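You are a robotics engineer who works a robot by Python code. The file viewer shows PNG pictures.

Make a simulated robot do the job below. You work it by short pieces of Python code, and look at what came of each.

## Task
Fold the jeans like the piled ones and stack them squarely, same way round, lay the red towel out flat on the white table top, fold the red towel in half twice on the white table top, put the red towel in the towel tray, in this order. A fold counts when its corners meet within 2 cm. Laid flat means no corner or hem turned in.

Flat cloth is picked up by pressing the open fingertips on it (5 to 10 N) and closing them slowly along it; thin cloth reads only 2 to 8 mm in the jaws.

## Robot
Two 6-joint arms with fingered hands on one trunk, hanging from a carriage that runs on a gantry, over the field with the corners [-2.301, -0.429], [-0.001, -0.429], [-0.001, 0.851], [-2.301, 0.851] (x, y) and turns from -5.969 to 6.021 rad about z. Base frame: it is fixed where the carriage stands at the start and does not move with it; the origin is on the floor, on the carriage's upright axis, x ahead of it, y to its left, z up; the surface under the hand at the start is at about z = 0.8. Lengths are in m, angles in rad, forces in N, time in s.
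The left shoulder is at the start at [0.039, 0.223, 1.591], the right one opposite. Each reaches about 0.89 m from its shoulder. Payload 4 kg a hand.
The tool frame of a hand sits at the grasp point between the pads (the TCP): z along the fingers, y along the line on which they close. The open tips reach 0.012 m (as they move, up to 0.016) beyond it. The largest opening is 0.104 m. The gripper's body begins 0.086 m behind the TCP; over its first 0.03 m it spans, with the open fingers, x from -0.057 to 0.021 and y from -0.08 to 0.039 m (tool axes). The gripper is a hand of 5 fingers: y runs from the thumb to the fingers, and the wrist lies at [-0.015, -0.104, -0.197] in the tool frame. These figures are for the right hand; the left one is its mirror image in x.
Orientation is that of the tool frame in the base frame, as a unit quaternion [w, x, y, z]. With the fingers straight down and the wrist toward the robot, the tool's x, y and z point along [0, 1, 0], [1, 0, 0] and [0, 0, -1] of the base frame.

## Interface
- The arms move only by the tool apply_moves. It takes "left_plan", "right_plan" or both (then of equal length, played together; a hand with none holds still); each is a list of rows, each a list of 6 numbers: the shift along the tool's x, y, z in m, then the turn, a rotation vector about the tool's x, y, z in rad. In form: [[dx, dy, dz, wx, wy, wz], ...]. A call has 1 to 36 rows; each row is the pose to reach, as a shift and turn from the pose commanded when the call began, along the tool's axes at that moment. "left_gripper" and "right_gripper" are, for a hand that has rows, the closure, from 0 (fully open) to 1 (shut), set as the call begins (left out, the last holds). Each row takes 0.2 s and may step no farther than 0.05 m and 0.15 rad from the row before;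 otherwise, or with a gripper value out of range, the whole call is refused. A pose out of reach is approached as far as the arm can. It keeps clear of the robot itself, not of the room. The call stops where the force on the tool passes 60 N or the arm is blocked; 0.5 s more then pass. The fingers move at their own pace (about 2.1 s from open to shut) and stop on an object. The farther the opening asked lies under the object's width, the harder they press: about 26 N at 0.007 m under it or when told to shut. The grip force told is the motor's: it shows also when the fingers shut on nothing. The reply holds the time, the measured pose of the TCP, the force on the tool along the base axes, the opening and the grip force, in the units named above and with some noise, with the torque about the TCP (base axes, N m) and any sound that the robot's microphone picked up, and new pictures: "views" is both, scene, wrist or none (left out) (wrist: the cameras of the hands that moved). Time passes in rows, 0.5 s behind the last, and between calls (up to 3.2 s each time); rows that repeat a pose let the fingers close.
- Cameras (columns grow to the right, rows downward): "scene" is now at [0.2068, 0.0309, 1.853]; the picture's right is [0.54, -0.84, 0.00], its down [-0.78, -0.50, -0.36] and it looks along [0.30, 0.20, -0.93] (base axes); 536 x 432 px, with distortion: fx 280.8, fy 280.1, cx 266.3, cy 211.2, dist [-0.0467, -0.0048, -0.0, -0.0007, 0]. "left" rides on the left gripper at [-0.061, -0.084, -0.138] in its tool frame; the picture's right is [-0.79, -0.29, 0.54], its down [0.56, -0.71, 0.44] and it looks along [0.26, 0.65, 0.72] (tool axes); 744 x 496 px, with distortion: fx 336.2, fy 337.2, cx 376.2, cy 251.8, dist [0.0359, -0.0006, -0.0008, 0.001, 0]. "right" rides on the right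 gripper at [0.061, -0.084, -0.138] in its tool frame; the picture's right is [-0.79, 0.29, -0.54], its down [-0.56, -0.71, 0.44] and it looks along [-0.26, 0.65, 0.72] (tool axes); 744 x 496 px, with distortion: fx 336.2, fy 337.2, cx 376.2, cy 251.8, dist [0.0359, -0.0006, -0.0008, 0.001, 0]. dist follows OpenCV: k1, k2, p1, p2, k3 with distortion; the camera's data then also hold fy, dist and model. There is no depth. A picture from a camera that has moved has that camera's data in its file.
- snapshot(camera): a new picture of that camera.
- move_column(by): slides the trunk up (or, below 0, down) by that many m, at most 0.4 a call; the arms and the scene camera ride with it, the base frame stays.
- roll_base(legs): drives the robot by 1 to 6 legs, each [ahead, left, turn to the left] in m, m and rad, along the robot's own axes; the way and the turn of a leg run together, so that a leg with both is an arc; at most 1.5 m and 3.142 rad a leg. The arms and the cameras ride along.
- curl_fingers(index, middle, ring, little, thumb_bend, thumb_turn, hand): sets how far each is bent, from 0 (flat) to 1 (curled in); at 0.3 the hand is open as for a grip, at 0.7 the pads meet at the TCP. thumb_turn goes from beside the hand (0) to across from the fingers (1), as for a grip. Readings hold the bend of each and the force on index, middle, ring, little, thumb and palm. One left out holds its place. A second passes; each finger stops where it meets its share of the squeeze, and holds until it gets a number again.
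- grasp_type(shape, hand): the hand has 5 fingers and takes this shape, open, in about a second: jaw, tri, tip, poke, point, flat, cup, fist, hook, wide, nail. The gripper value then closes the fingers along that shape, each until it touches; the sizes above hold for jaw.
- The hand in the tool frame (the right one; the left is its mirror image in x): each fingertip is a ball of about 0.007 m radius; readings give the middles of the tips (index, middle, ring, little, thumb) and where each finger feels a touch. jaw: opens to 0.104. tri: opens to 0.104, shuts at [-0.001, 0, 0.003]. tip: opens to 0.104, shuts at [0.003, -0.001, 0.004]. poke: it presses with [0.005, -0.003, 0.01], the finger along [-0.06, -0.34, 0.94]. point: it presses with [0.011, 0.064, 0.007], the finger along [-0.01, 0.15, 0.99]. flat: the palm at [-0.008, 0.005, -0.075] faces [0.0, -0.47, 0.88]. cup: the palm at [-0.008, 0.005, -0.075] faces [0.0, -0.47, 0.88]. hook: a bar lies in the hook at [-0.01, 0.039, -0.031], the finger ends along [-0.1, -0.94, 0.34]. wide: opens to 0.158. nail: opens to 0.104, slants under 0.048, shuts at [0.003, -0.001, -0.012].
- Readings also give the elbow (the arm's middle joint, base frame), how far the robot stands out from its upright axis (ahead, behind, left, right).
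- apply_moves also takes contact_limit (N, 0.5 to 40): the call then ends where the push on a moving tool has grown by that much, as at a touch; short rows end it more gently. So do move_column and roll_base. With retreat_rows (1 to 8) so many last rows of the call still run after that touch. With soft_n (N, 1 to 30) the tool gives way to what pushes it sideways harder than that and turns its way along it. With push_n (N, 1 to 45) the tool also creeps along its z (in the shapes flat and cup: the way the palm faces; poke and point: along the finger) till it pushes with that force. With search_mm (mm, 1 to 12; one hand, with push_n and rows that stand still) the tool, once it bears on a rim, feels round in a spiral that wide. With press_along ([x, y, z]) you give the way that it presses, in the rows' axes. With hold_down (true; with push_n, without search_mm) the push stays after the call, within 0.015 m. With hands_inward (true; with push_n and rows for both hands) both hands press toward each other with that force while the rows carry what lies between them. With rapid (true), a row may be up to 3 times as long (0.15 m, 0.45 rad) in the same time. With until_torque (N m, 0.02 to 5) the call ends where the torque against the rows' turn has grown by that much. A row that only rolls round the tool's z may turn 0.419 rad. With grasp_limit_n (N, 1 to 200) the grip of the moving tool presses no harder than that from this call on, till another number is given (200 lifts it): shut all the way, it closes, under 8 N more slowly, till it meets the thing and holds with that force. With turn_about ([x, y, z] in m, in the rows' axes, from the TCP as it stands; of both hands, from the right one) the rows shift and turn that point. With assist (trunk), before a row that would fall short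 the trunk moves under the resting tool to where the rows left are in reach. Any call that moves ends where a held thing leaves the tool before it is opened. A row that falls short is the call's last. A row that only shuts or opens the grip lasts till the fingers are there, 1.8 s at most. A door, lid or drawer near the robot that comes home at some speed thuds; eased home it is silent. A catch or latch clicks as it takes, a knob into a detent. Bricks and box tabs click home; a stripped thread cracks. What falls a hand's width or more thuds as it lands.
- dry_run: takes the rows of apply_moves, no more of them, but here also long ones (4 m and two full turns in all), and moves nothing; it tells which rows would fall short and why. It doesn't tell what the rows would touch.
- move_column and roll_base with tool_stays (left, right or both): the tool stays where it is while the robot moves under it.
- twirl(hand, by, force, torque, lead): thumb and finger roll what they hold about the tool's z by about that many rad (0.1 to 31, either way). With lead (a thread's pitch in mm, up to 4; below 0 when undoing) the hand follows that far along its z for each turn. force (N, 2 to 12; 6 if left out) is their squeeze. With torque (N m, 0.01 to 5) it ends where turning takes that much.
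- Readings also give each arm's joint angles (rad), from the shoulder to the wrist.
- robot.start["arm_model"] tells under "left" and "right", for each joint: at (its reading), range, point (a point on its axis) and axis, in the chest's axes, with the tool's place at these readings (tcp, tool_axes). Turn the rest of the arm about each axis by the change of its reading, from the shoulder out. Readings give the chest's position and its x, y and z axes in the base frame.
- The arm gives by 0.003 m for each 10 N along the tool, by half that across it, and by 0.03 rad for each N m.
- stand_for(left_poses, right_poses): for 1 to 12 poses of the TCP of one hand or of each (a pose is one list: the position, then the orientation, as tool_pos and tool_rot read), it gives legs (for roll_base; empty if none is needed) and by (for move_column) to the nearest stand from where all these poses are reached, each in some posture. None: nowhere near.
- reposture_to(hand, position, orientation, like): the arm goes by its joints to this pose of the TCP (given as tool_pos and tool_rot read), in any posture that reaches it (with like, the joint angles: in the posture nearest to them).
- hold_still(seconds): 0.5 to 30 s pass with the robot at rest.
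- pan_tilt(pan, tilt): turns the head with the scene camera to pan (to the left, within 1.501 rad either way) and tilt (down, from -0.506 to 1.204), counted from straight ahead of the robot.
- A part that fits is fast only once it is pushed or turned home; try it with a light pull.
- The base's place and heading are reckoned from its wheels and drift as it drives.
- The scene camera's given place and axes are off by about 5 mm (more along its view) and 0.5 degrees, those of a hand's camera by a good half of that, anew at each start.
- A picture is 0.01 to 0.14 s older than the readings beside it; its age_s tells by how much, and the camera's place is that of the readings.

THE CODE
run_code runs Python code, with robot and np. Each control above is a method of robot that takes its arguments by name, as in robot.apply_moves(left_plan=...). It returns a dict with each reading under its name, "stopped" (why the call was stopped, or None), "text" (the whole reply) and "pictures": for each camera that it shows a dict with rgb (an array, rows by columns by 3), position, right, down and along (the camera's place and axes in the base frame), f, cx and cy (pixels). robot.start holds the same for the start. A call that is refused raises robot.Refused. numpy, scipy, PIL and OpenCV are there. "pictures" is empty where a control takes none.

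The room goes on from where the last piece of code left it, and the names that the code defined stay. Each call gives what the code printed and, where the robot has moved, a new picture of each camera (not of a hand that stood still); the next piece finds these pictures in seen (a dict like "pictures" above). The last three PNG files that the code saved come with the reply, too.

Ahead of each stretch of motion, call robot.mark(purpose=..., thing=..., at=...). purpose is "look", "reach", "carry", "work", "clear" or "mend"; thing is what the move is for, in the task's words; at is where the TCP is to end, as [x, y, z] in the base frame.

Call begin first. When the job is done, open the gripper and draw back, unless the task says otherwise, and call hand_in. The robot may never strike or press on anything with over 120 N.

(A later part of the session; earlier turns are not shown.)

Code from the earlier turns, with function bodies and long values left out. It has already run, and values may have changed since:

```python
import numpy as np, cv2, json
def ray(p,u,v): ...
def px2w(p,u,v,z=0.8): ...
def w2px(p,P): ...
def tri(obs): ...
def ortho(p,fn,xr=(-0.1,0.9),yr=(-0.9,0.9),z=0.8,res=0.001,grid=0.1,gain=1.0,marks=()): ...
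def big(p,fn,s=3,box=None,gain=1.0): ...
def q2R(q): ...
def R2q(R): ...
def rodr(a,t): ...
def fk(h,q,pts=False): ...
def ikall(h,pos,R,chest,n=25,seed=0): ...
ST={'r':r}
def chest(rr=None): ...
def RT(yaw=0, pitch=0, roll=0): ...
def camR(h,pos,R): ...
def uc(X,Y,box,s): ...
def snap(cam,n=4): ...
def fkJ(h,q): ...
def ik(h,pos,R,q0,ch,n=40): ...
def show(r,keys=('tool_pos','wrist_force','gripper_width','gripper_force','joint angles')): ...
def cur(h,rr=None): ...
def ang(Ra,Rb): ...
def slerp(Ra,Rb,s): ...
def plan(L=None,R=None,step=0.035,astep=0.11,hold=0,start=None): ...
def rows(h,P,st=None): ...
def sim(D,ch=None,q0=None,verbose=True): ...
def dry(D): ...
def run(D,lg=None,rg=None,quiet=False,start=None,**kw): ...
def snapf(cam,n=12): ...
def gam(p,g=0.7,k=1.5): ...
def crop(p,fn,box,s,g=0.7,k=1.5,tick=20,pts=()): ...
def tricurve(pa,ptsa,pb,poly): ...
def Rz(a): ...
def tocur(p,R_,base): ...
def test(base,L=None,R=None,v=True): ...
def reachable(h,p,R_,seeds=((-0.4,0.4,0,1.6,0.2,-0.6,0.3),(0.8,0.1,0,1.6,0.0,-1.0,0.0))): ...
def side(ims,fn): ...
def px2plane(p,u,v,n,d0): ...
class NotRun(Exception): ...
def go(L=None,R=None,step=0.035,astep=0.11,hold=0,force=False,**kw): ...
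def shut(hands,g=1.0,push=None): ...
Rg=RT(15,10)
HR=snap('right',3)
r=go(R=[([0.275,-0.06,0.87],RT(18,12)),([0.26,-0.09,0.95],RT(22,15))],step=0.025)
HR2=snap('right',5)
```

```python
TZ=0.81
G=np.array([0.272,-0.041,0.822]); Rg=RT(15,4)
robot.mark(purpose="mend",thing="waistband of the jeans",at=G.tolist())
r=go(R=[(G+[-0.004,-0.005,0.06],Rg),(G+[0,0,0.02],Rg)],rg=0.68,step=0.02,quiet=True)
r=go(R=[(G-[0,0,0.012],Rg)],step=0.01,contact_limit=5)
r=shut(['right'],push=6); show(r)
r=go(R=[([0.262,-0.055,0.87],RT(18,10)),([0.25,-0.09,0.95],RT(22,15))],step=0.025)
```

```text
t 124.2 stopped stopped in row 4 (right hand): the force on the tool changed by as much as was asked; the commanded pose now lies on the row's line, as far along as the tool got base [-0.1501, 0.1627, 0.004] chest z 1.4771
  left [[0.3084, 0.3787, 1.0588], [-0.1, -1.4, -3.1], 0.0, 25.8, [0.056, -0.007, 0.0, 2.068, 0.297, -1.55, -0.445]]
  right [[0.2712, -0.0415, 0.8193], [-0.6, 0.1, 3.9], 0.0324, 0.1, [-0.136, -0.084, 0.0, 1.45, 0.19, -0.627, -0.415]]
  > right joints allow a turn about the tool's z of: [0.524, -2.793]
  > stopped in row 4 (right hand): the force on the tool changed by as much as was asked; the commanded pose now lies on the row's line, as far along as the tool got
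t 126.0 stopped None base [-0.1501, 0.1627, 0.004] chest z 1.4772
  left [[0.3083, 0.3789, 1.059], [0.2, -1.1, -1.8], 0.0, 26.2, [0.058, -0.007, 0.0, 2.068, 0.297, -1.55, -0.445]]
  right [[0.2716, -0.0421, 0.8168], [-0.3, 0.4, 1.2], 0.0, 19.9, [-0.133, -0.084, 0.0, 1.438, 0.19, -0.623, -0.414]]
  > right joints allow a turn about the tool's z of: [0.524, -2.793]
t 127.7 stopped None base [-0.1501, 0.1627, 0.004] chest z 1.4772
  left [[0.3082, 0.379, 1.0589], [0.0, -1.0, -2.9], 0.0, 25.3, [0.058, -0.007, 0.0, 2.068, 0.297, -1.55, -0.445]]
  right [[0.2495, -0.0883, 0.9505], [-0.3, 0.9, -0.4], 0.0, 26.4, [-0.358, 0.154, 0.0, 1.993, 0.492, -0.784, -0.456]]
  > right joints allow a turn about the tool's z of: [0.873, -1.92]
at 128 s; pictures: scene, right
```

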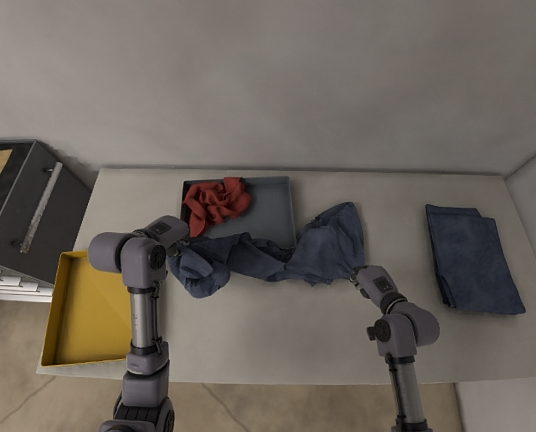

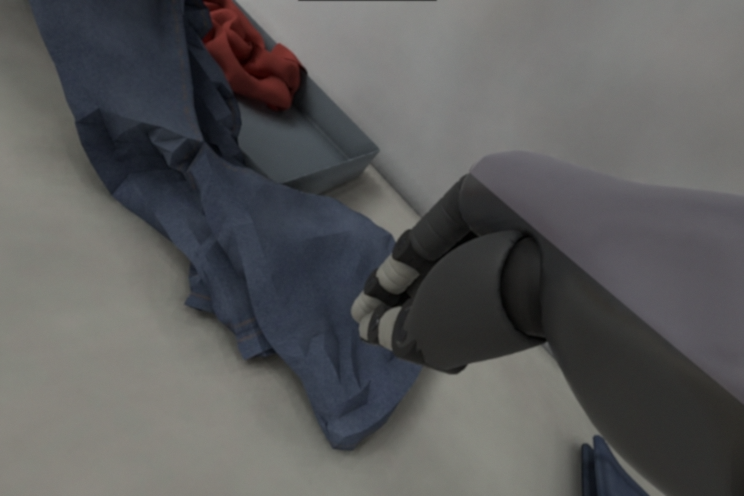

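```python
pl,Rl=cur('left')
W=[([0.32,0.26,1.42],RT(-28,35)),([0.33,0.1,1.65],RT(-30,55)),([0.33,0.02,1.84],RT(-32,65))]
ok=test((-0.33,-0.03,0.004,1.617),L=[(pl+[0,0,0.14],Rl)]+W)
if ok:
    robot.mark(purpose="mend",thing="jeans: lift until the waist hangs free",at=W[-1][0])
    r=robot.move_column(by=0.14); ST['r']=r
    r=robot.roll_base(legs=[[-0.18,-0.19,0]],tool_stays='left'); show(r)
    pr,Rr=cur('right')
    r=go(L=W,R=[(pr,Rr),([0.08,-0.26,1.07],RT(28,20)),([0.1,-0.22,1.05],RT(35,25))],rg=0.0)
    r=robot.pan_tilt(pan=0.0,tilt=0.85); ST['r']=r
    S=snap('scene',6); HR=snap('right',6); crop(S,'a.png',(170,0,370,380),3.2,k=1.8)
```

```text
sim left n 20 maxdq 0.26 end [ 1.24 -0.3   0.    1.73  0.31 -1.24 -0.14] min|q5| 1.11 bad []
   every row is in reach
t 138.3 stopped None base [-0.3299, -0.0332, 0.004] chest z 1.6154
  left [[0.3078, 0.3802, 1.1975], [0.4, -1.4, -4.0], 0.0, 26.5, [0.665, 0.38, 0.0, 1.098, 0.716, -1.29, -0.714]]
  right [[0.0723, -0.2789, 1.0905], [0.5, -0.2, 0.6], 0.0, 26.2, [-0.358, 0.155, 0.0, 1.998, 0.49, -0.787, -0.45]]
t 143.3 stopped None base [-0.3299, -0.0332, 0.004] chest z 1.6154
  left [[0.3286, 0.0189, 1.8409], [0.0, -0.9, -6.7], 0.0, 26.1, [1.251, -0.3, 0.0, 1.721, 0.309, -1.241, -0.145]]
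  right [[0.0985, -0.2201, 1.049], [-0.2, 0.8, 0.1], 0.1023, 0.1, [-0.253, 0.129, 0.0, 1.773, 0.963, -0.698, -0.998]]
  > left joints allow a turn about the tool's z of: [2.793, -0.349]
  > right joints allow a turn about the tool's z of: [0.873, -2.269]
at 145 s; pictures: scene, right, left, a.png
```

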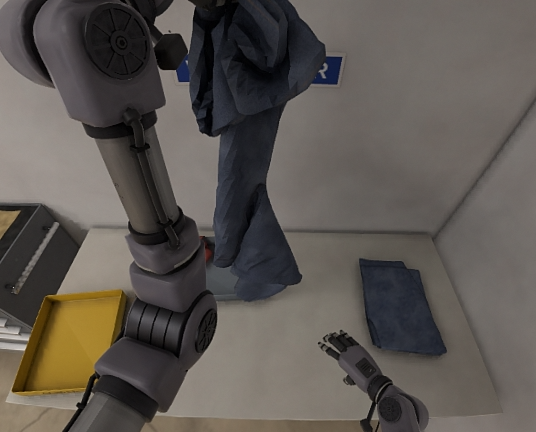

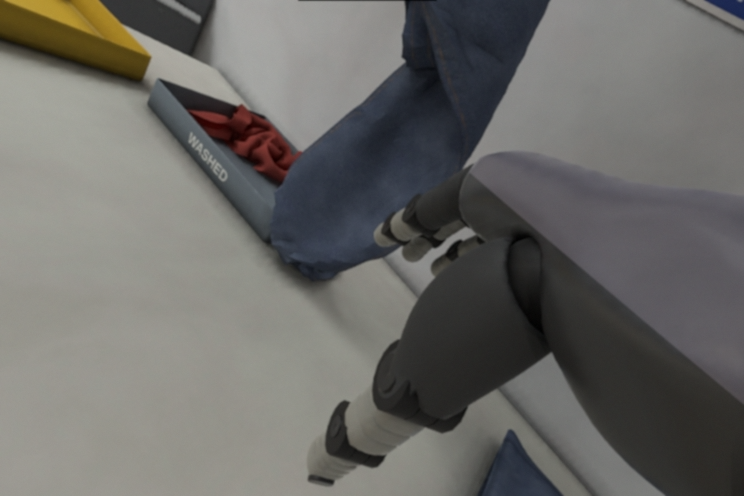

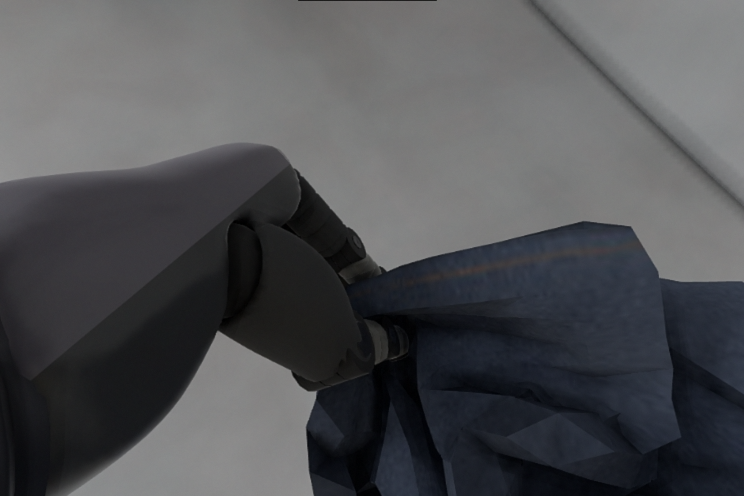

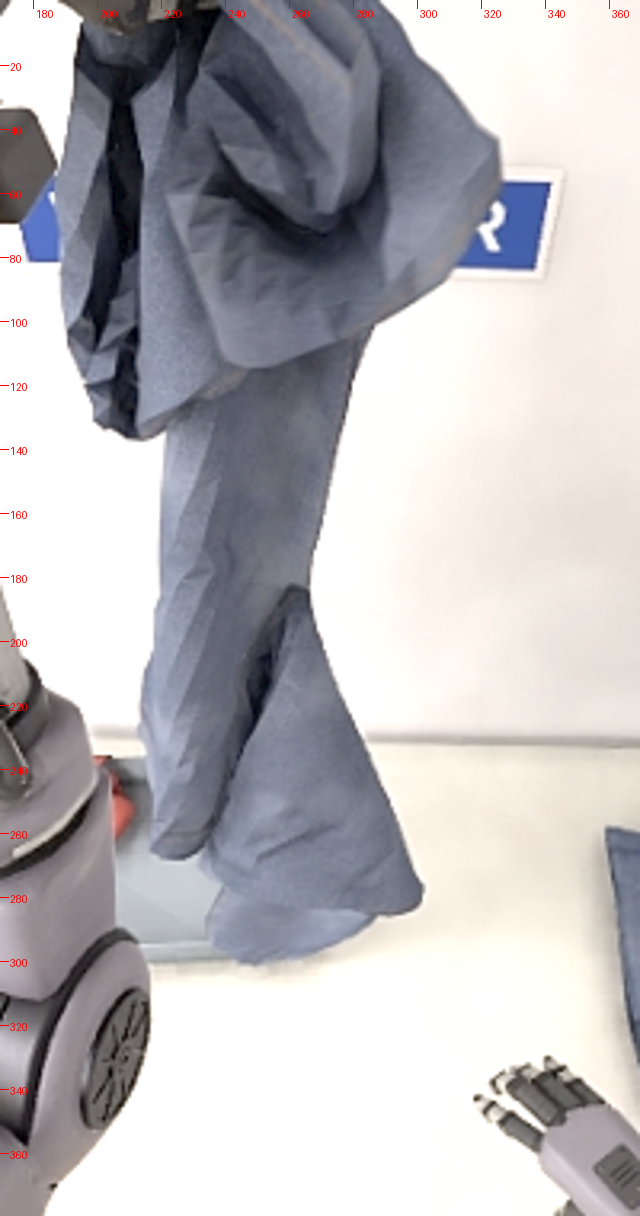

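```python
A=crop(S,None,(200,165,315,310),7,tick=10,k=1.9); B=crop(HR,None,(340,0,560,200),4,tick=20,k=1.8)
side([A,B],'a.png')
for uv in ((225,267),(301,280),(262,183),(250,300),(233,272)):
    print(uv,px2plane(S,*uv,[1,0,0],0.30))
for uv in ((405,10),(408,64),(436,64),(462,150),(320,280)):
    print(uv,px2plane(HR,*uv,[1,0,0],0.30),px2plane(HR,*uv,[0,1,0],0.0))
```

```text
(225, 267) [0.3   0.086 1.225]
(301, 280) [ 0.3   -0.128  1.152]
(262, 183) [ 0.3   -0.019  1.538]
(250, 300) [0.3   0.027 1.01 ]
(233, 272) [0.3   0.067 1.198]
(405, 10) [0.3   0.024 1.198] [0.269 0.    1.192]
(408, 64) [ 0.3   -0.017  1.161] [0.325 0.    1.163]
(436, 64) [ 0.3   -0.044  1.178] [0.376 0.    1.186]
(462, 150) [ 0.3   -0.126  1.134] [0.667 0.    1.129]
(320, 280) [ 0.3   -0.097  0.904] [0.527 0.    0.751]
at 145 s; pictures: a.png
```

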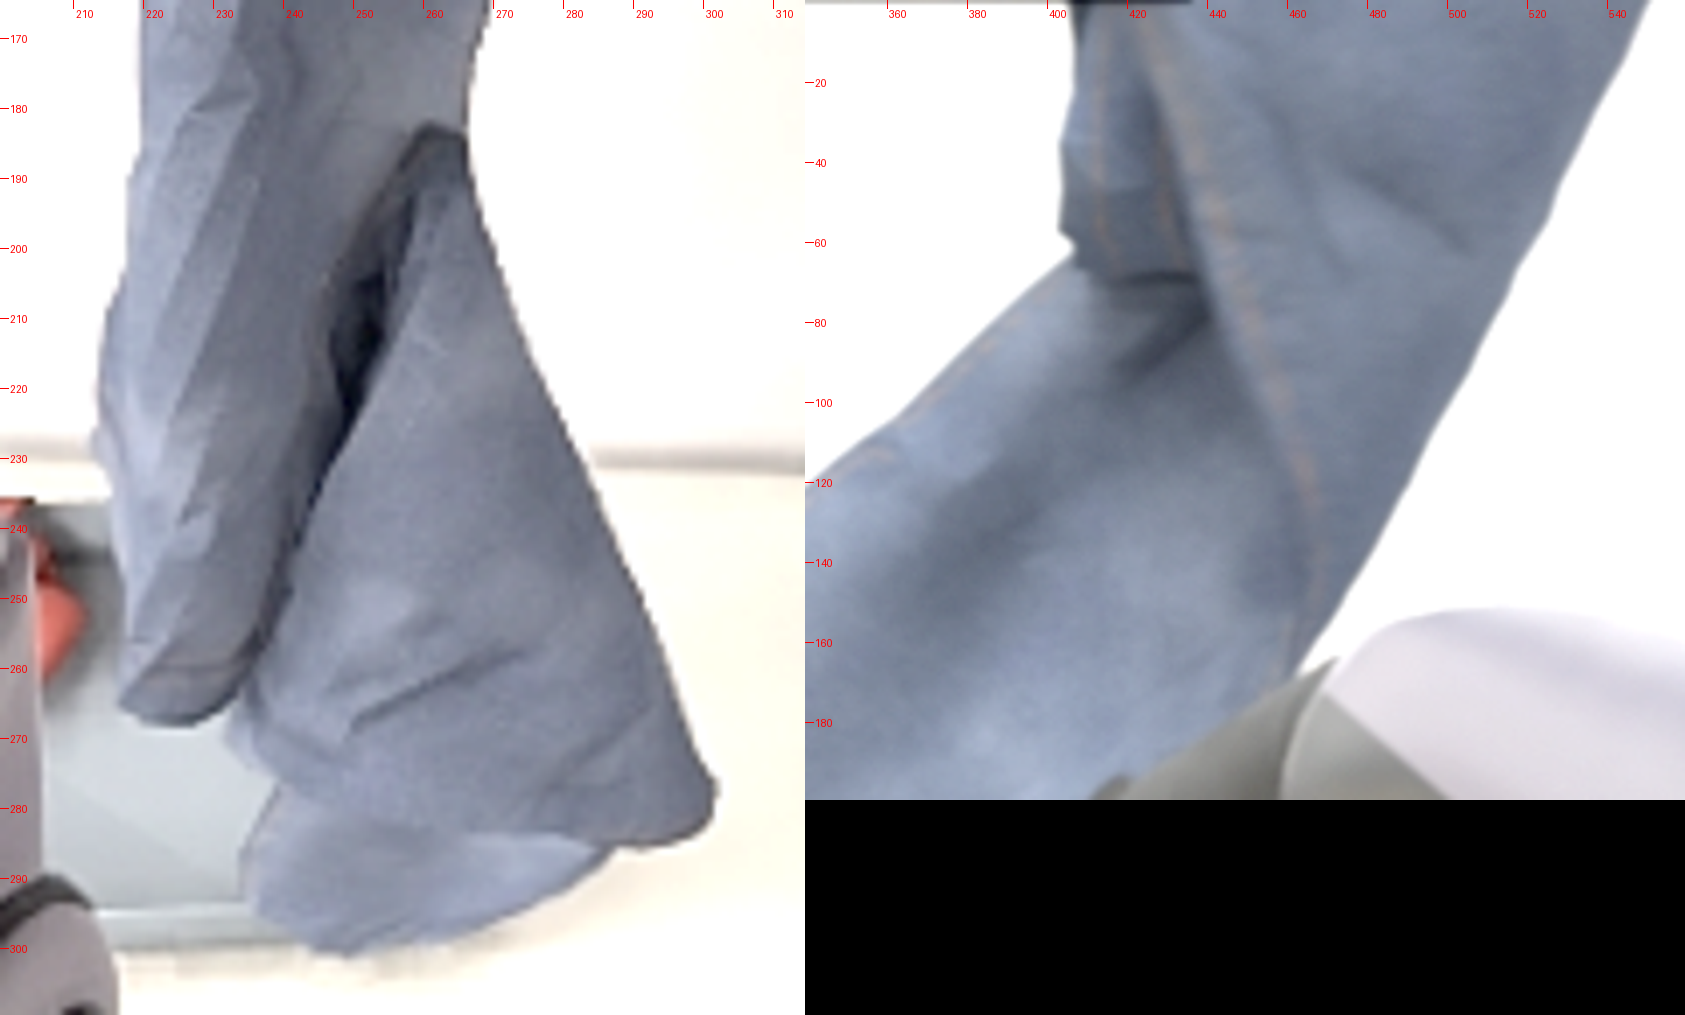

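```python
for pos,Rr in (([0.15,-0.07,1.16],RT(38,50)),([0.17,-0.05,1.16],RT(42,50))):
    D=plan(R=[(pos,Rr)]); sim(D); print(dry(D)[:80]); print(w2px(camR('right',pos,Rr),[[0.3,0.05,1.2],[0.3,0.09,1.22],[0.3,0,1.5]]).round())
robot.mark(purpose="reach",thing="waistband of the jeans",at=[0.15,-0.07,1.16])
r=go(R=[([0.15,-0.07,1.16],RT(38,50))])
HR3=snap('right',6); S=snap('scene',6); crop(HR3,'a.png',(200,0,600,340),3.5,k=1.7)
```

```text
sim right n 6 maxdq 0.08 end [-0.2  -0.16  0.    1.85  1.25 -0.71 -1.4 ] min|q5| 0.69 bad []
every row is in reach
right fingertips at the last pose, as now bent (base frame
[[353. 231.]
 [337. 198.]
 [560.   8.]]
 sim right n 7 maxdq 0.07 end [-0.11 -0.17  0.    1.76  1.24 -0.77 -1.41] min|q5| 0.71 bad []
every row is in reach
right fingertips at the last pose, as now bent (base frame
[[370. 241.]
 [353. 207.]
 [595.  -2.]]
t 149.2 stopped None base [-0.3299, -0.0333, 0.004] chest z 1.6154
  left [[0.3284, 0.0194, 1.8405], [-0.5, -0.9, -5.6], 0.0, 26.2, [1.25, -0.3, 0.0, 1.724, 0.311, -1.241, -0.14]]
  right [[0.148, -0.0705, 1.1596], [-0.7, 0.0, -0.5], 0.1023, 0.0, [-0.202, -0.159, 0.0, 1.852, 1.241, -0.716, -1.396]]
  > right joints allow a turn about the tool's z of: [0.0, -1.745]
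at 150 s; pictures: scene, right, a.png
```

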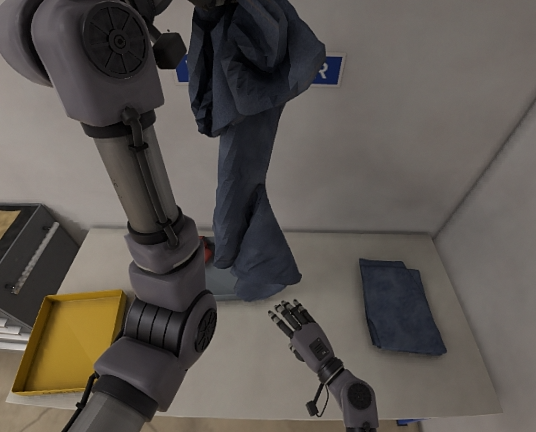

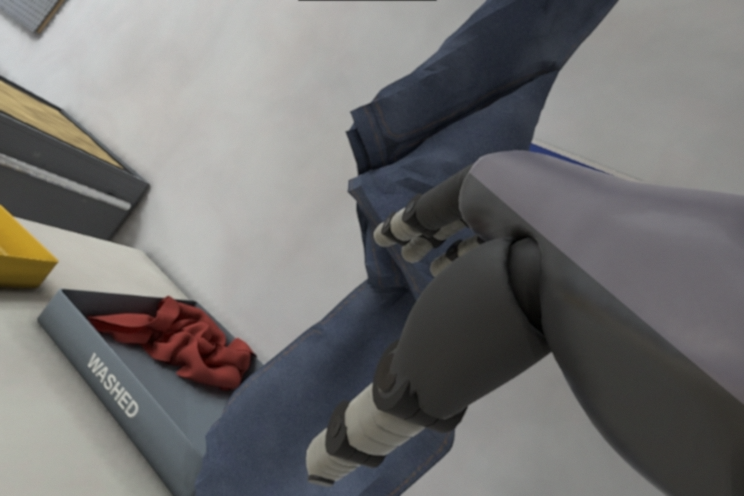

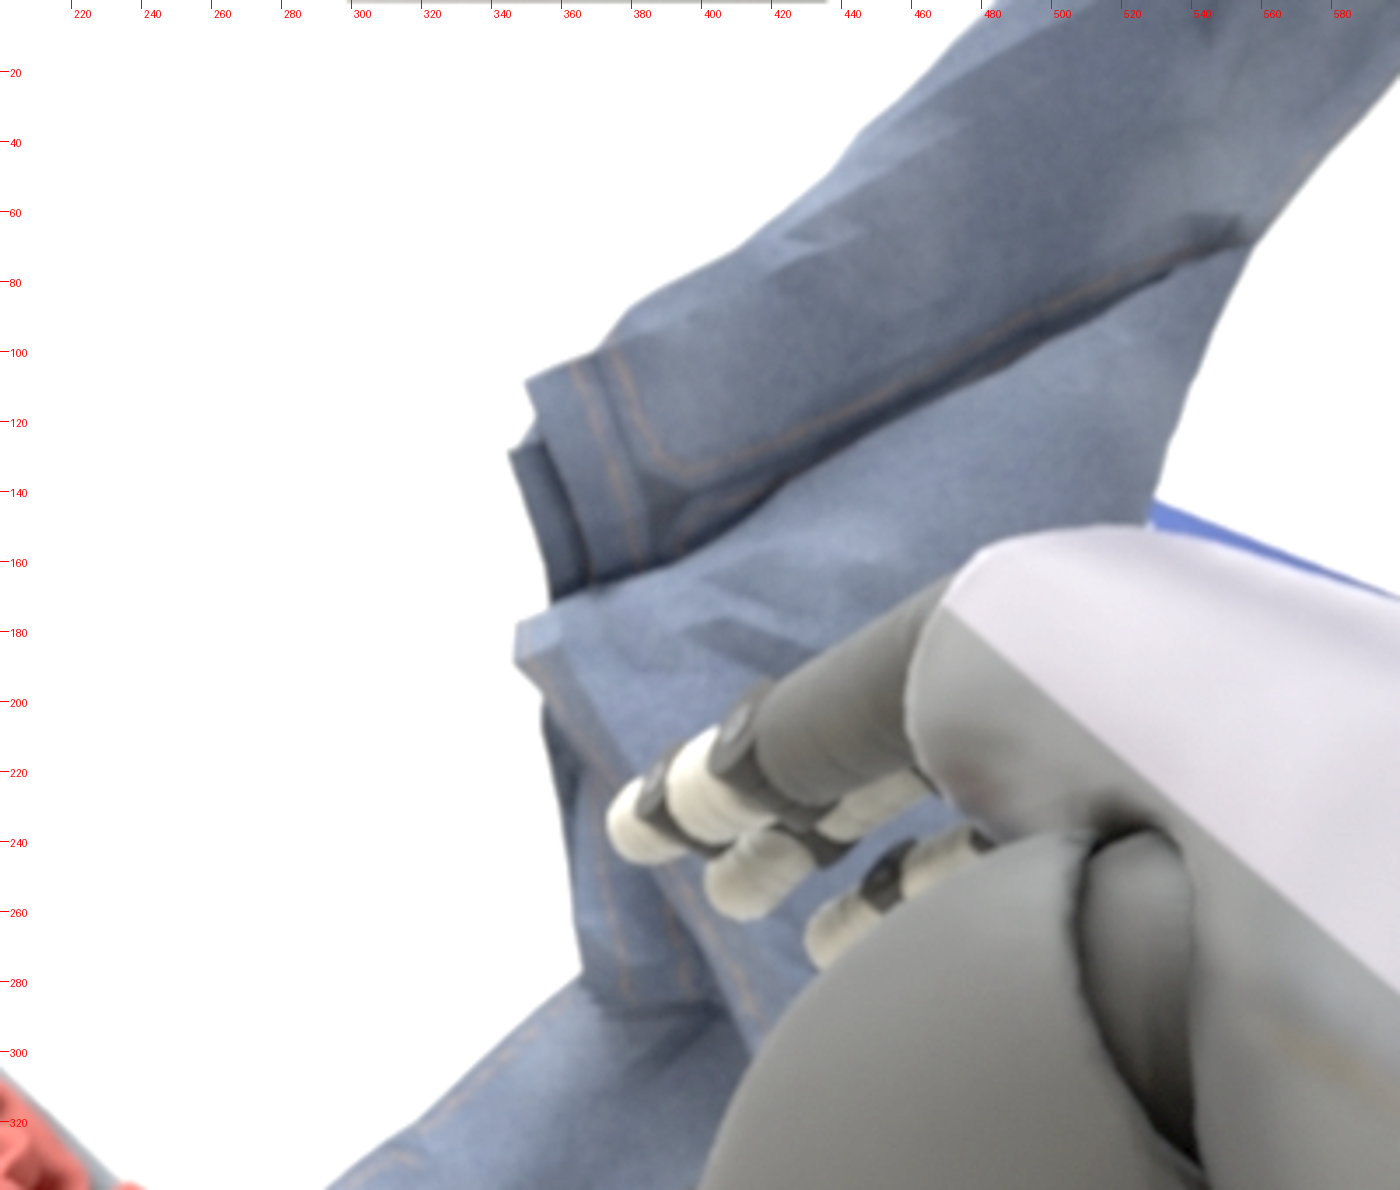

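```python
S=snap('scene',12)
print('crotch',tri([(S,262,183),(HR3,556,67)]))
print('left end',tri([(S,217,265),(HR3,350,108)]),tri([(S,218.5,261),(HR3,370,100)]))
print(tricurve(HR3,[(350,108),(355,125),(364,145),(368,165)],S,[(216.5,264),(220,267),(226,268),(232,265.5),(237,260),(240,250)]))
print('legB tip',tri([(S,232,269),(HR3,347,183)]))
print('other band',tri([(HR,408,64),(HR3,367,278)]),tri([(HR,438,68),(HR3,405,287)]))
print('outline',tricurve(HR3,[(380,88),(410,72),(445,38),(480,5)],S,[(218,258),(217,245),(213,225),(214,208),(218,190),(220,170),(220,140)]))
print('seam',tricurve(HR3,[(395,140),(440,120),(500,93)],S,[(233,262),(237,245),(243,222),(247,203),(258,184)]))
crop(S,'a.png',(205,200,265,290),12,tick=5,k=2.1)
```

```text
crotch (array([ 0.355, -0.015,  1.486]), [0.001778106329365125, 0.001778106329365166])
left end (array([0.257, 0.1  , 1.299]), [0.008222783475607698, 0.008222783475607611]) (array([0.26 , 0.092, 1.317]), [0.0051107166702425945, 0.005110716670242587])
[[0.259 0.101 1.3   0.008]
 [0.269 0.099 1.291 0.003]
 [0.268 0.079 1.277 0.   ]
 [0.279 0.068 1.264 0.   ]]
legB tip (array([0.282, 0.07 , 1.238]), [0.0070119520231242795, 0.007011952023124272])
other band (array([0.384, 0.039, 1.166]), [0.001255901241535952, 0.0012559012415356207]) (array([ 0.36 , -0.015,  1.183]), [0.00020417793208958183, 0.00020417793208960574])
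outline [[0.259 0.09  1.332 0.005]
 [0.27  0.085 1.366 0.   ]
 [0.291 0.088 1.429 0.   ]
 [0.295 0.079 1.479 0.   ]]
seam [[0.273 0.055 1.297 0.   ]
 [0.3   0.041 1.348 0.   ]
 [0.342 0.019 1.427 0.   ]]
at 150 s; pictures: a.png
```

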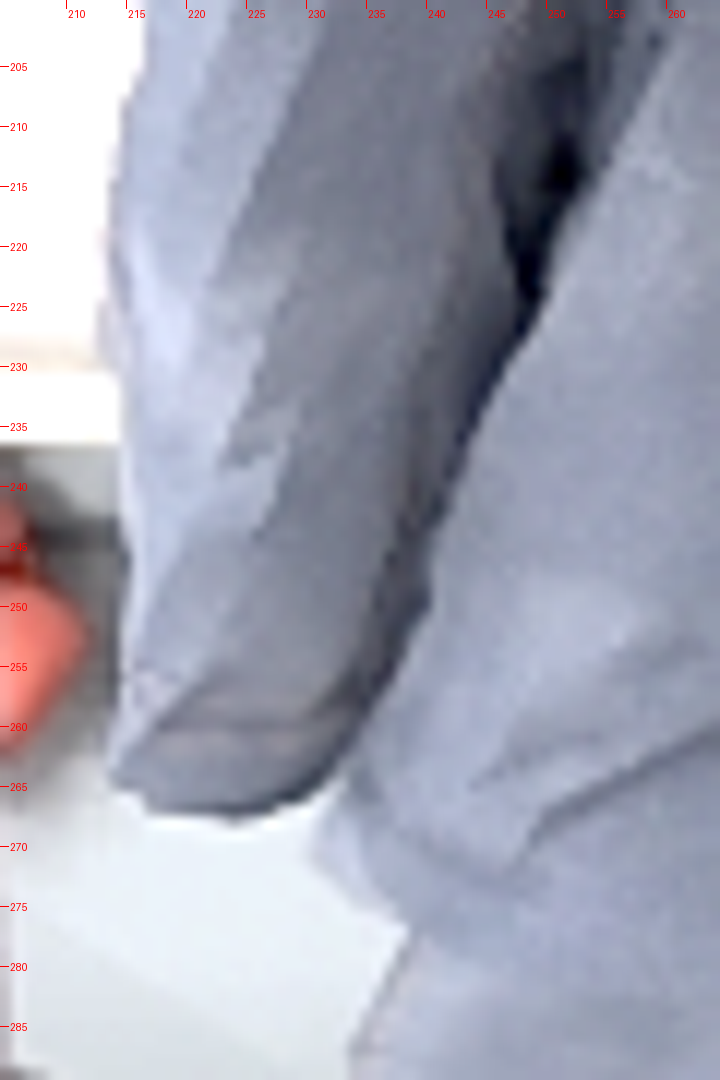

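```python
def RZY(z,y):
    z=np.array(z,float); z/=np.linalg.norm(z); y=np.array(y,float); y-=z*(y@z); y/=np.linalg.norm(y); return np.array([np.cross(y,z),y,z]).T
Rp=RZY([0.3,0.8,-0.45],[0.93,-0.3,0])
pos=[0.24,-0.25,1.23]
print(w2px(camR('right',pos,Rp),[[0.3,-0.128,1.15],[0.33,-0.08,1.3],[0.38,-0.14,1.05]]).round())
robot.mark(purpose="reach",thing="free leg of the jeans",at=pos)
r=go(R=[([0.16,-0.19,1.19],slerp(cur('right')[1],Rp,0.5)),(pos,Rp)])
HR4=snap('right',6); S=snap('scene',6)
print(w2px(HR4,[px2plane(S,301,280,[1,0,0],x) for x in (0.25,0.3,0.35,0.4,0.45)]).round())
```

```text
[[288. 367.]
 [118. 239.]
 [358. 349.]]
t 153.2 stopped None base [-0.3299, -0.0332, 0.004] chest z 1.6154
  left [[0.328, 0.019, 1.8412], [-0.6, 0.3, -6.3], 0.0, 25.3, [1.25, -0.3, 0.0, 1.724, 0.311, -1.243, -0.14]]
  right [[0.2409, -0.2491, 1.2297], [0.7, -0.4, -0.2], 0.1023, 0.1, [0.058, 0.276, 0.0, 1.792, 0.899, -0.773, 0.618]]
  > right joints allow a turn about the tool's z of: [1.92, -1.92]
[[153. 361.]
 [286. 365.]
 [355. 368.]
 [398. 369.]
 [427. 371.]]
at 153 s; pictures: scene, right
```

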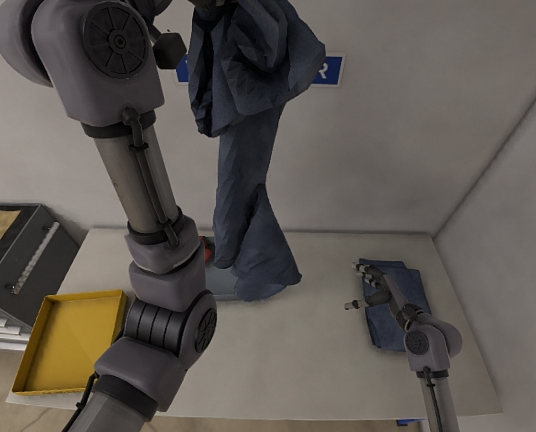

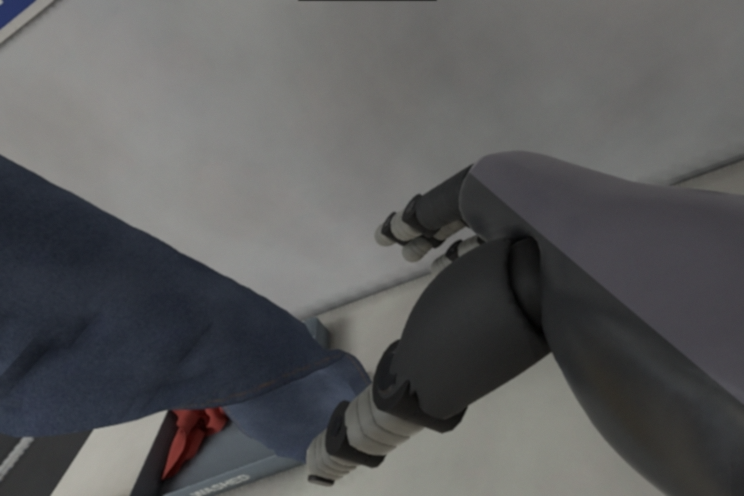

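```python
print('nose',tri([(S,301.5,279),(HR4,345,352)]))
print(tricurve(HR4,[(0,155),(100,208),(200,262),(260,294),(310,332)],S,[(266,183),(268,195),(276,215),(284,235),(292,254),(298,270),(302,279)]))
print(tricurve(HR4,[(165,410),(230,402),(290,383)],S,[(232,269),(240,277),(255,282),(275,284),(292,286),(300,283)]))
```

```text
nose (array([ 0.347, -0.142,  1.081]), [0.00588630908180108, 0.00588630908180102])
[[ 0.348 -0.054  1.373  0.   ]
 [ 0.354 -0.068  1.319  0.   ]
 [ 0.361 -0.088  1.244  0.   ]
 [ 0.367 -0.104  1.184  0.   ]
 [ 0.358 -0.123  1.123  0.   ]]
[[ 0.284 -0.014  1.165  0.   ]
 [ 0.297 -0.053  1.133  0.   ]
 [ 0.297 -0.118  1.131  0.   ]]
at 153 s; pictures: none, as the robot has not moved
```

```python
Rg=RZY([-0.15,0.88,-0.42],[0.96,0.22,0]); G=np.array([0.345,-0.075,1.16])
pre=G-0.09*Rg[:,2]
W=[([0.33,-0.21,1.21],slerp(Rp,Rg,0.75)),(pre,Rg),(G,Rg)]
up=[([0.34,-0.2,1.35],RZY([0.2,0.85,-0.4],[0.9,0,0.3])),([0.34,-0.3,1.6],RZY([0.45,0.7,-0.4],[0.7,0,0.6])),([0.33,-0.36,1.82],RZY([0.6,0.6,-0.4],[0.5,0,0.8]))]
D=plan(R=W+up); sim(D); print(dry(D)[:200])
robot.mark(purpose="reach",thing="free leg of the jeans",at=G.tolist())
r=go(R=W,step=0.025,quiet=True)
r=shut(['right']); show(r)
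```

```text
sim right n 29 maxdq 0.57 end [ 1.2   0.57  0.    1.61  1.17 -1.11  0.18] min|q5| 0.85 bad [(5, 0.024), (6, 0.022), (7, 0.021)]
right hand would fall short: row 6, 7, 8 (row 6: the arm is stretched; short by 0.032 m and 0.035 rad; another posture of the arm reaches the last pose; with assist the robot looks for a place from wh
 sim right n 11 maxdq 0.60 end [ 1.05  0.03  0.    0.03  1.49 -0.96 -0.66] min|q5| 0.83 bad [(6, 0.01), (7, 0.011), (8, 0.011), (9, 0.011), (10, 0.013)]
Traceback (most recent call last):
  File "code49", line 8, in <module>
    r=go(R=W,step=0.025,quiet=True)
  File "code29", line 6, in go
    sim(D); raise NotRun(d.split('\n')[0][:500])
            ^^^^^^^^^^^^^^^^^^^^^^^^^^^^^^^^^^^^
NotRun: right hand would fall short: row 7, 8, 9, 10, 11 (row 7: the arm is stretched; short by 0.016 m and 0.035 rad; the last pose is in reach with the trunk moved by -0.15 m; with assist the robot looks for a place from which the rows are in reach)
at 153 s; pictures: scene
```

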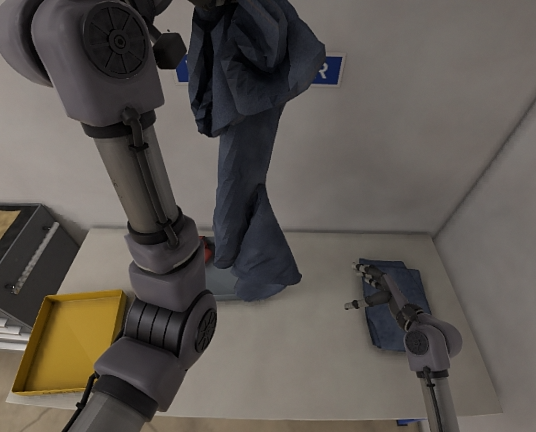

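```python
Rg=RZY([0.05,0.88,-0.45],[0.99,0.0,0]); G=np.array([0.35,-0.068,1.185])
pre=G-0.09*Rg[:,2]
W=[([0.32,-0.21,1.23],slerp(Rp,Rg,0.75)),(pre,Rg),(G,Rg)]
D=plan(R=W+up); sim(D); print(dry(D)[:200])
r=go(R=W,step=0.025,quiet=True)
r=shut(['right']); show(r)
```

```text
sim right n 28 maxdq 0.17 end [ 1.2   0.57  0.    1.61  1.17 -1.11  0.18] min|q5| 0.85 bad []
every row is in reach
right fingertips at the last pose, as now bent (base frame): [[0.355, -0.35, 1.868], [0.368, -0.366, 1.864], [0.378, -0.384, 1.858], [0.376, -0.414, 1.855], [0.297, -0.361, 1.768
t 156.8 stopped None base [-0.3299, -0.0332, 0.004] chest z 1.6154
  left [[0.3284, 0.0189, 1.8411], [0.7, -0.1, -5.1], 0.0, 26.5, [1.25, -0.3, 0.0, 1.723, 0.311, -1.241, -0.14]]
  right [[0.3506, -0.0693, 1.1834], [-0.1, 0.5, 0.2], 0.0761, 0.0, [0.585, -0.059, 0.0, 0.983, 1.035, -0.838, 0.019]]
  > right joints allow a turn about the tool's z of: [1.396, -0.349]
at 157 s; pictures: scene, right
```

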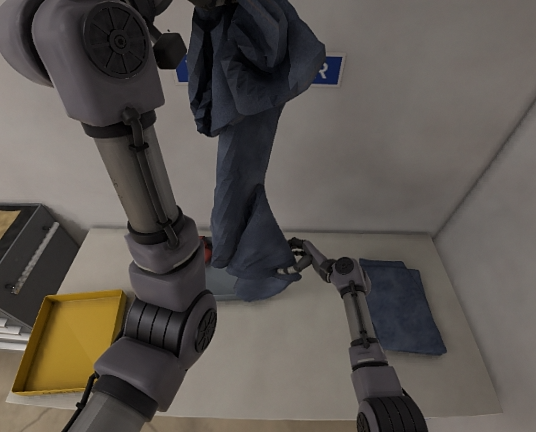

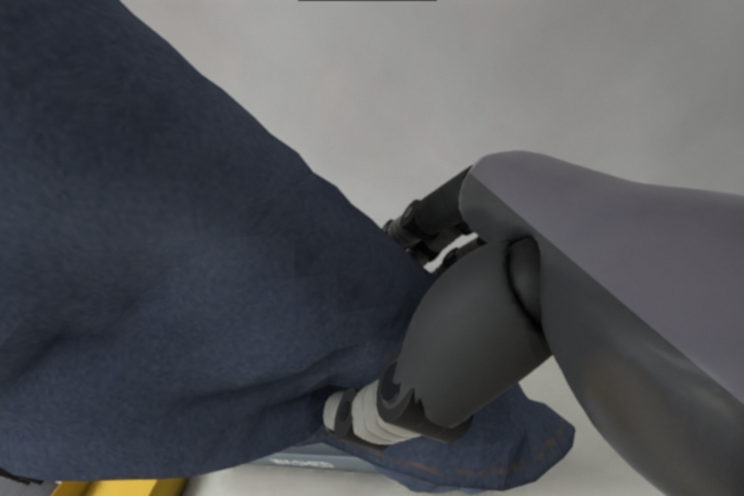

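```python
def shut(hands,g=1.0,push=None,**kw):
    w=max(ST['r'][h+'_gripper_width'] for h in hands); n=int(np.clip(np.ceil((w/0.104*2.1+0.1)/0.2),2,14))
    a={}
    for h in hands: a[h+'_plan']=[[0.]*6]*n; a[h+'_gripper']=g
    if push: a['push_n']=push
    r=robot.apply_moves(**a,**kw); ST['r']=r
    for i in range(4):
        if g==1.0 and max(r[h+'_gripper_width'] for h in hands)>0.012: r=robot.hold_still(seconds=0.6); ST['r']=r
    return r
r=robot.hold_still(seconds=1.5); show(r)
robot.mark(purpose="work",thing="jeans: hang them from both legs to open the hip",at=[0.33,-0.32,1.75])
pl,Rl=cur('left')
r=go(L=[(pl,Rl),(pl+[0,0.02,-0.02],Rl),(pl+[0,0.05,-0.06],Rl)],R=[([0.34,-0.16,1.33],RZY([0.2,0.85,-0.4],[0.9,0,0.3])),([0.34,-0.27,1.55],RZY([0.45,0.7,-0.4],[0.7,0,0.6])),([0.33,-0.29,1.72],RZY([0.6,0.6,-0.4],[0.5,0,0.8]))],step=0.03)
S=snap('scene',6); crop(S,'a.png',(150,0,430,340),3.6,k=1.8)
```

```text
t 161.5 stopped None base [-0.3299, -0.0332, 0.004] chest z 1.6154
  left [[0.3284, 0.0188, 1.8409], [0.5, 0.2, -6.6], 0.0, 26.0, [1.25, -0.3, 0.0, 1.723, 0.311, -1.241, -0.14]]
  right [[0.3506, -0.0694, 1.1836], [-0.5, 0.7, 1.2], 0.0212, 26.0, [0.583, -0.059, 0.0, 0.983, 1.037, -0.836, 0.017]]
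t 166.1 stopped None base [-0.3299, -0.0332, 0.004] chest z 1.6154
  left [[0.329, 0.0702, 1.7796], [0.1, -1.0, -3.6], 0.0, 25.9, [1.082, -0.162, 0.0, 1.864, 0.459, -1.22, -0.155]]
  right [[0.3289, -0.2916, 1.7184], [-0.1, 0.9, -2.8], 0.02, 25.9, [0.899, 0.464, 0.0, 1.861, 1.012, -0.99, 0.234]]
  > left joints allow a turn about the tool's z of: [1.92, -0.698]
  > right joints allow a turn about the tool's z of: [1.571, -1.92]
at 166 s; pictures: scene, right, left, a.png
```

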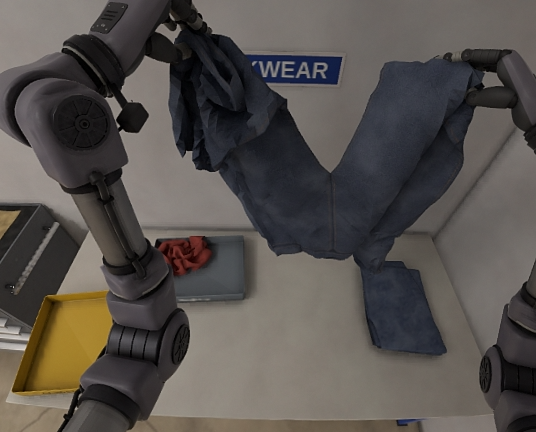

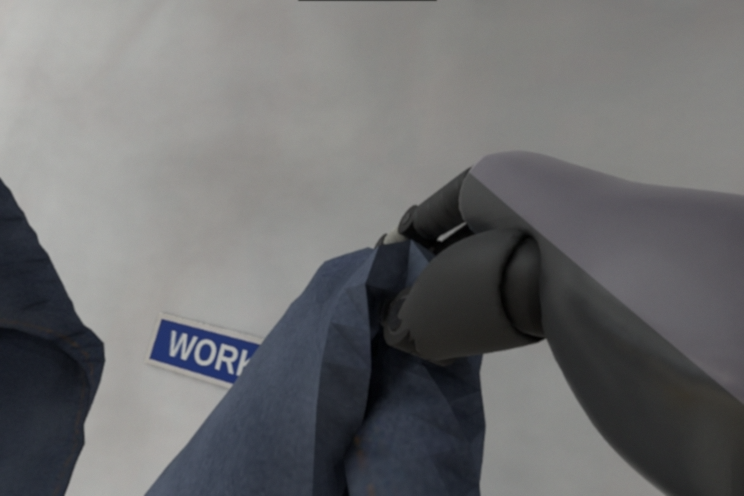

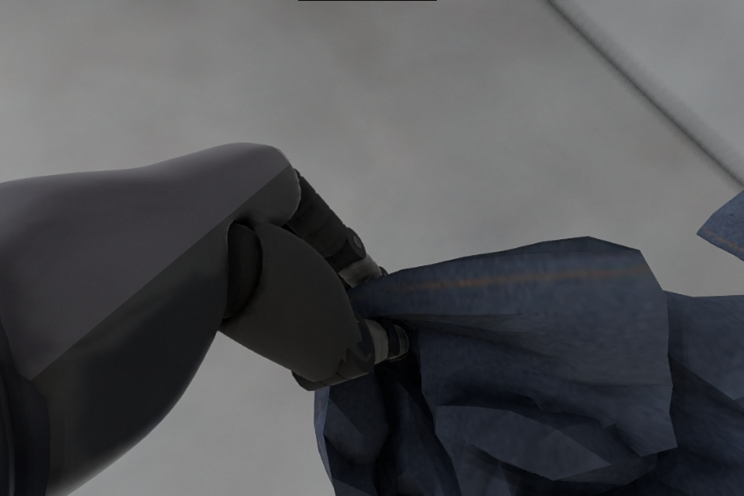

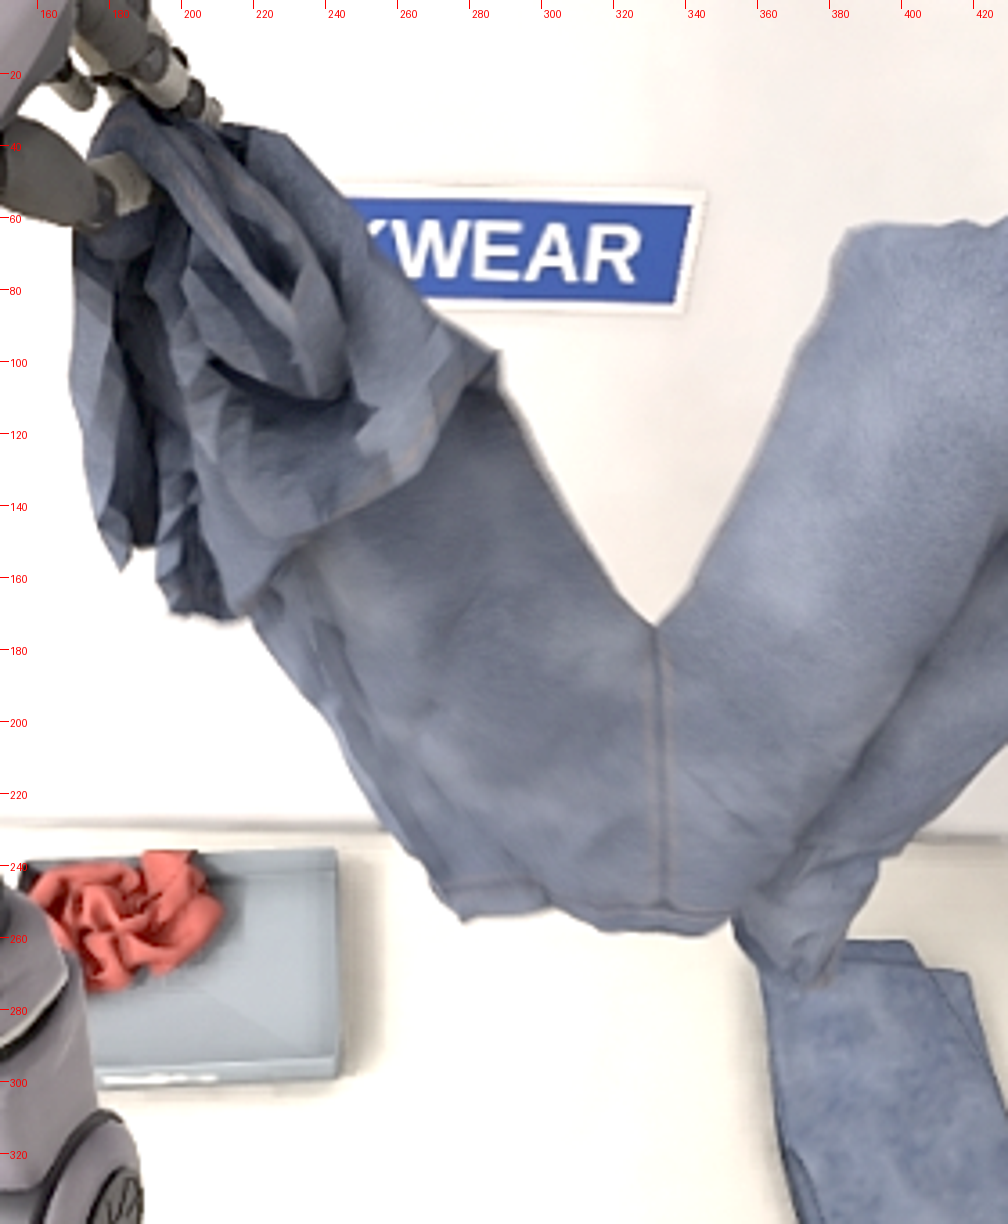

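```python
S=snap('scene',12); crop(S,'a.png',(240,130,480,290),6.5,k=2.0,tick=10)
for uv in ((331,174),(333,258),(278,255),(352,257),(376,275),(393,240),(463,165),(385,64)):
    print(uv,px2plane(S,*uv,[1,0,0],0.33))
```

```text
(331, 174) [ 0.33  -0.154  1.536]
(333, 258) [ 0.33  -0.213  1.226]
(278, 255) [ 0.33  -0.059  1.24 ]
(352, 257) [ 0.33  -0.265  1.231]
(376, 275) [ 0.33  -0.364  1.128]
(393, 240) [ 0.33  -0.353  1.313]
(463, 165) [ 0.33  -0.408  1.563]
(385, 64) [ 0.33  -0.197  1.745]
at 170 s; pictures: a.png
```

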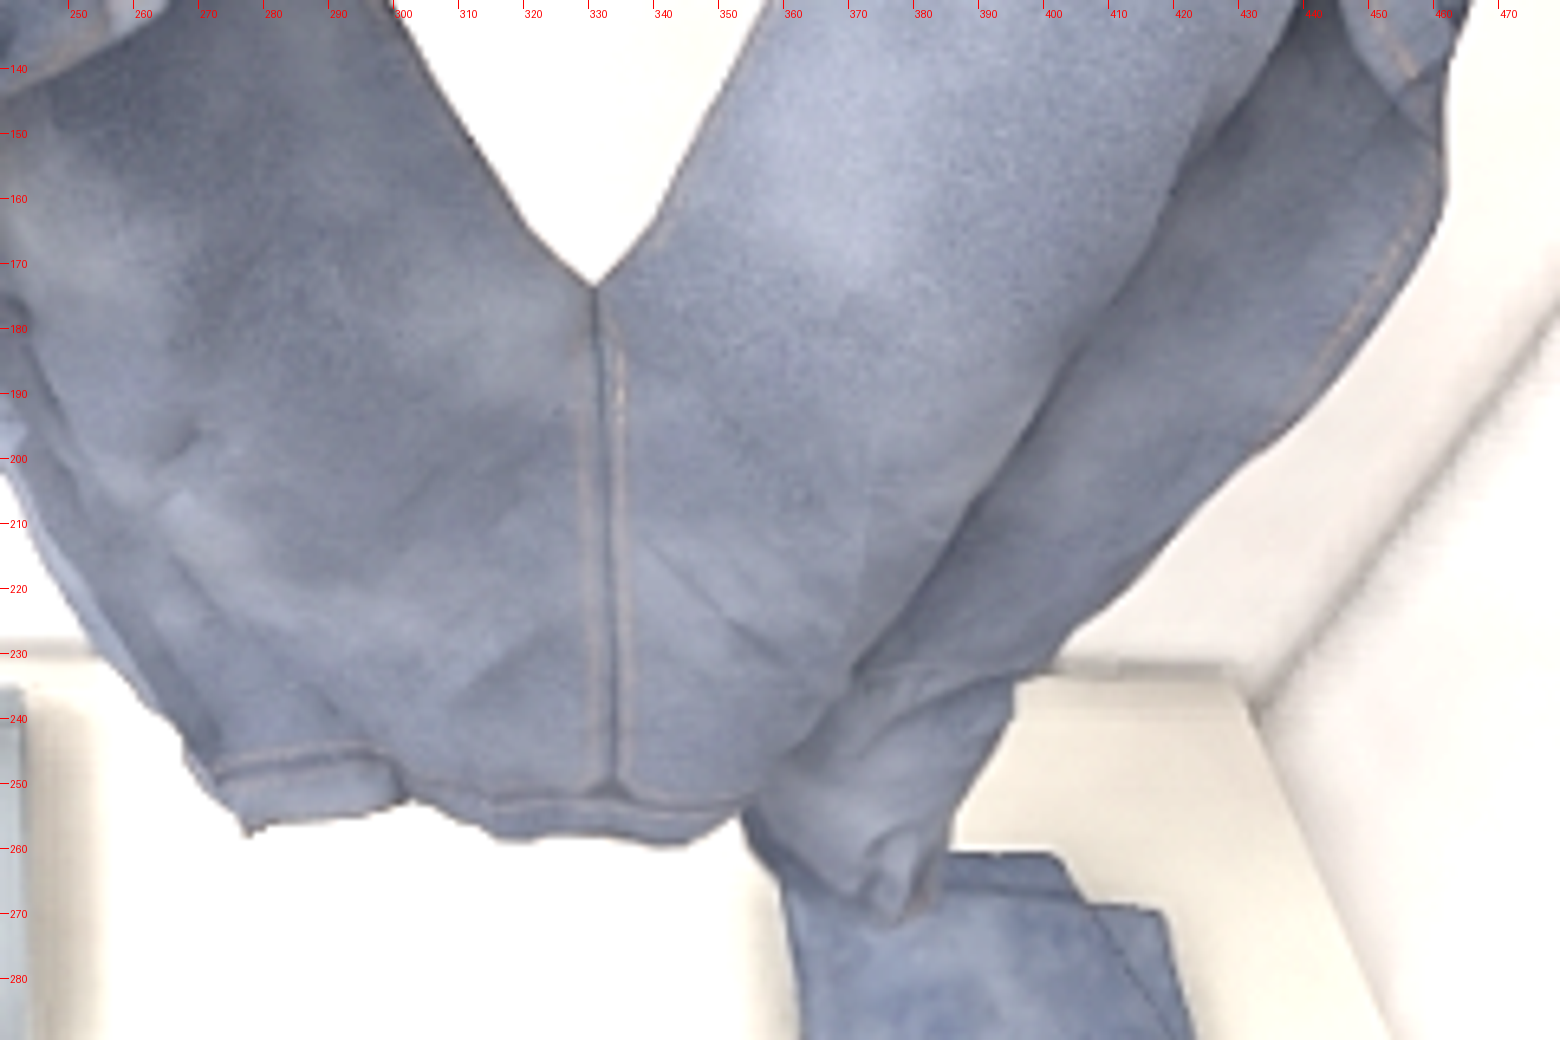

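```python
B1=(-0.13,-0.07,0.004,1.6154); B2=(-0.33,-0.07,0.004,1.6154)
pl,Rl=cur('left'); pr,Rr=cur('right'); d=np.array([0.2,-0.037,0])
L1=[([0.56,0.05,1.55],RT(-30,45)),([0.50,0.06,1.45],RT(-30,35)),([0.40,0.07,1.38],RT(-32,30))]
R1=[([0.56,-0.31,1.50],RT(35,45)),([0.50,-0.31,1.41],RT(33,35)),([0.40,-0.31,1.34],RT(30,30))]
L2=[([0.14,0.08,1.22],RT(-38,18)),([0.08,0.08,1.06],RT(-40,12)),([0.07,0.08,0.97],RT(-40,8))]
R2=[([0.14,-0.31,1.19],RT(30,18)),([0.08,-0.31,1.04],RT(30,12)),([0.07,-0.31,0.96],RT(30,8))]
print(test(B1,L=[(pl+d,Rl)]+L1,R=[(pr+d,Rr)]+R1))
sh=lambda W,d:[(np.array(p)+d,R_) for p,R_ in W]
print(test(B2,L=sh(L1,[-0.2,0,0])+L2,R=sh(R1,[-0.2,0,0])+R2))
```

```text
sim left n 10 maxdq 0.12 end [ 0.24 -0.15  0.    2.27  0.41 -1.47 -0.41] min|q5| 1.24 bad []
 sim right n 10 maxdq 0.14 end [ 0.07  0.4   0.    2.22  0.74 -1.08 -0.2 ] min|q5| 1.00 bad []
   every row is in reach
True
 sim left n 19 maxdq 0.17 end [-0.15 -0.07  0.    1.55  0.57 -0.86 -1.  ] min|q5| 0.86 bad []
 sim right n 19 maxdq 0.16 end [-0.18  0.11  0.    1.52  0.69 -0.71 -0.84] min|q5| 0.71 bad []
   every row is in reach
True
at 173 s; pictures: scene
```

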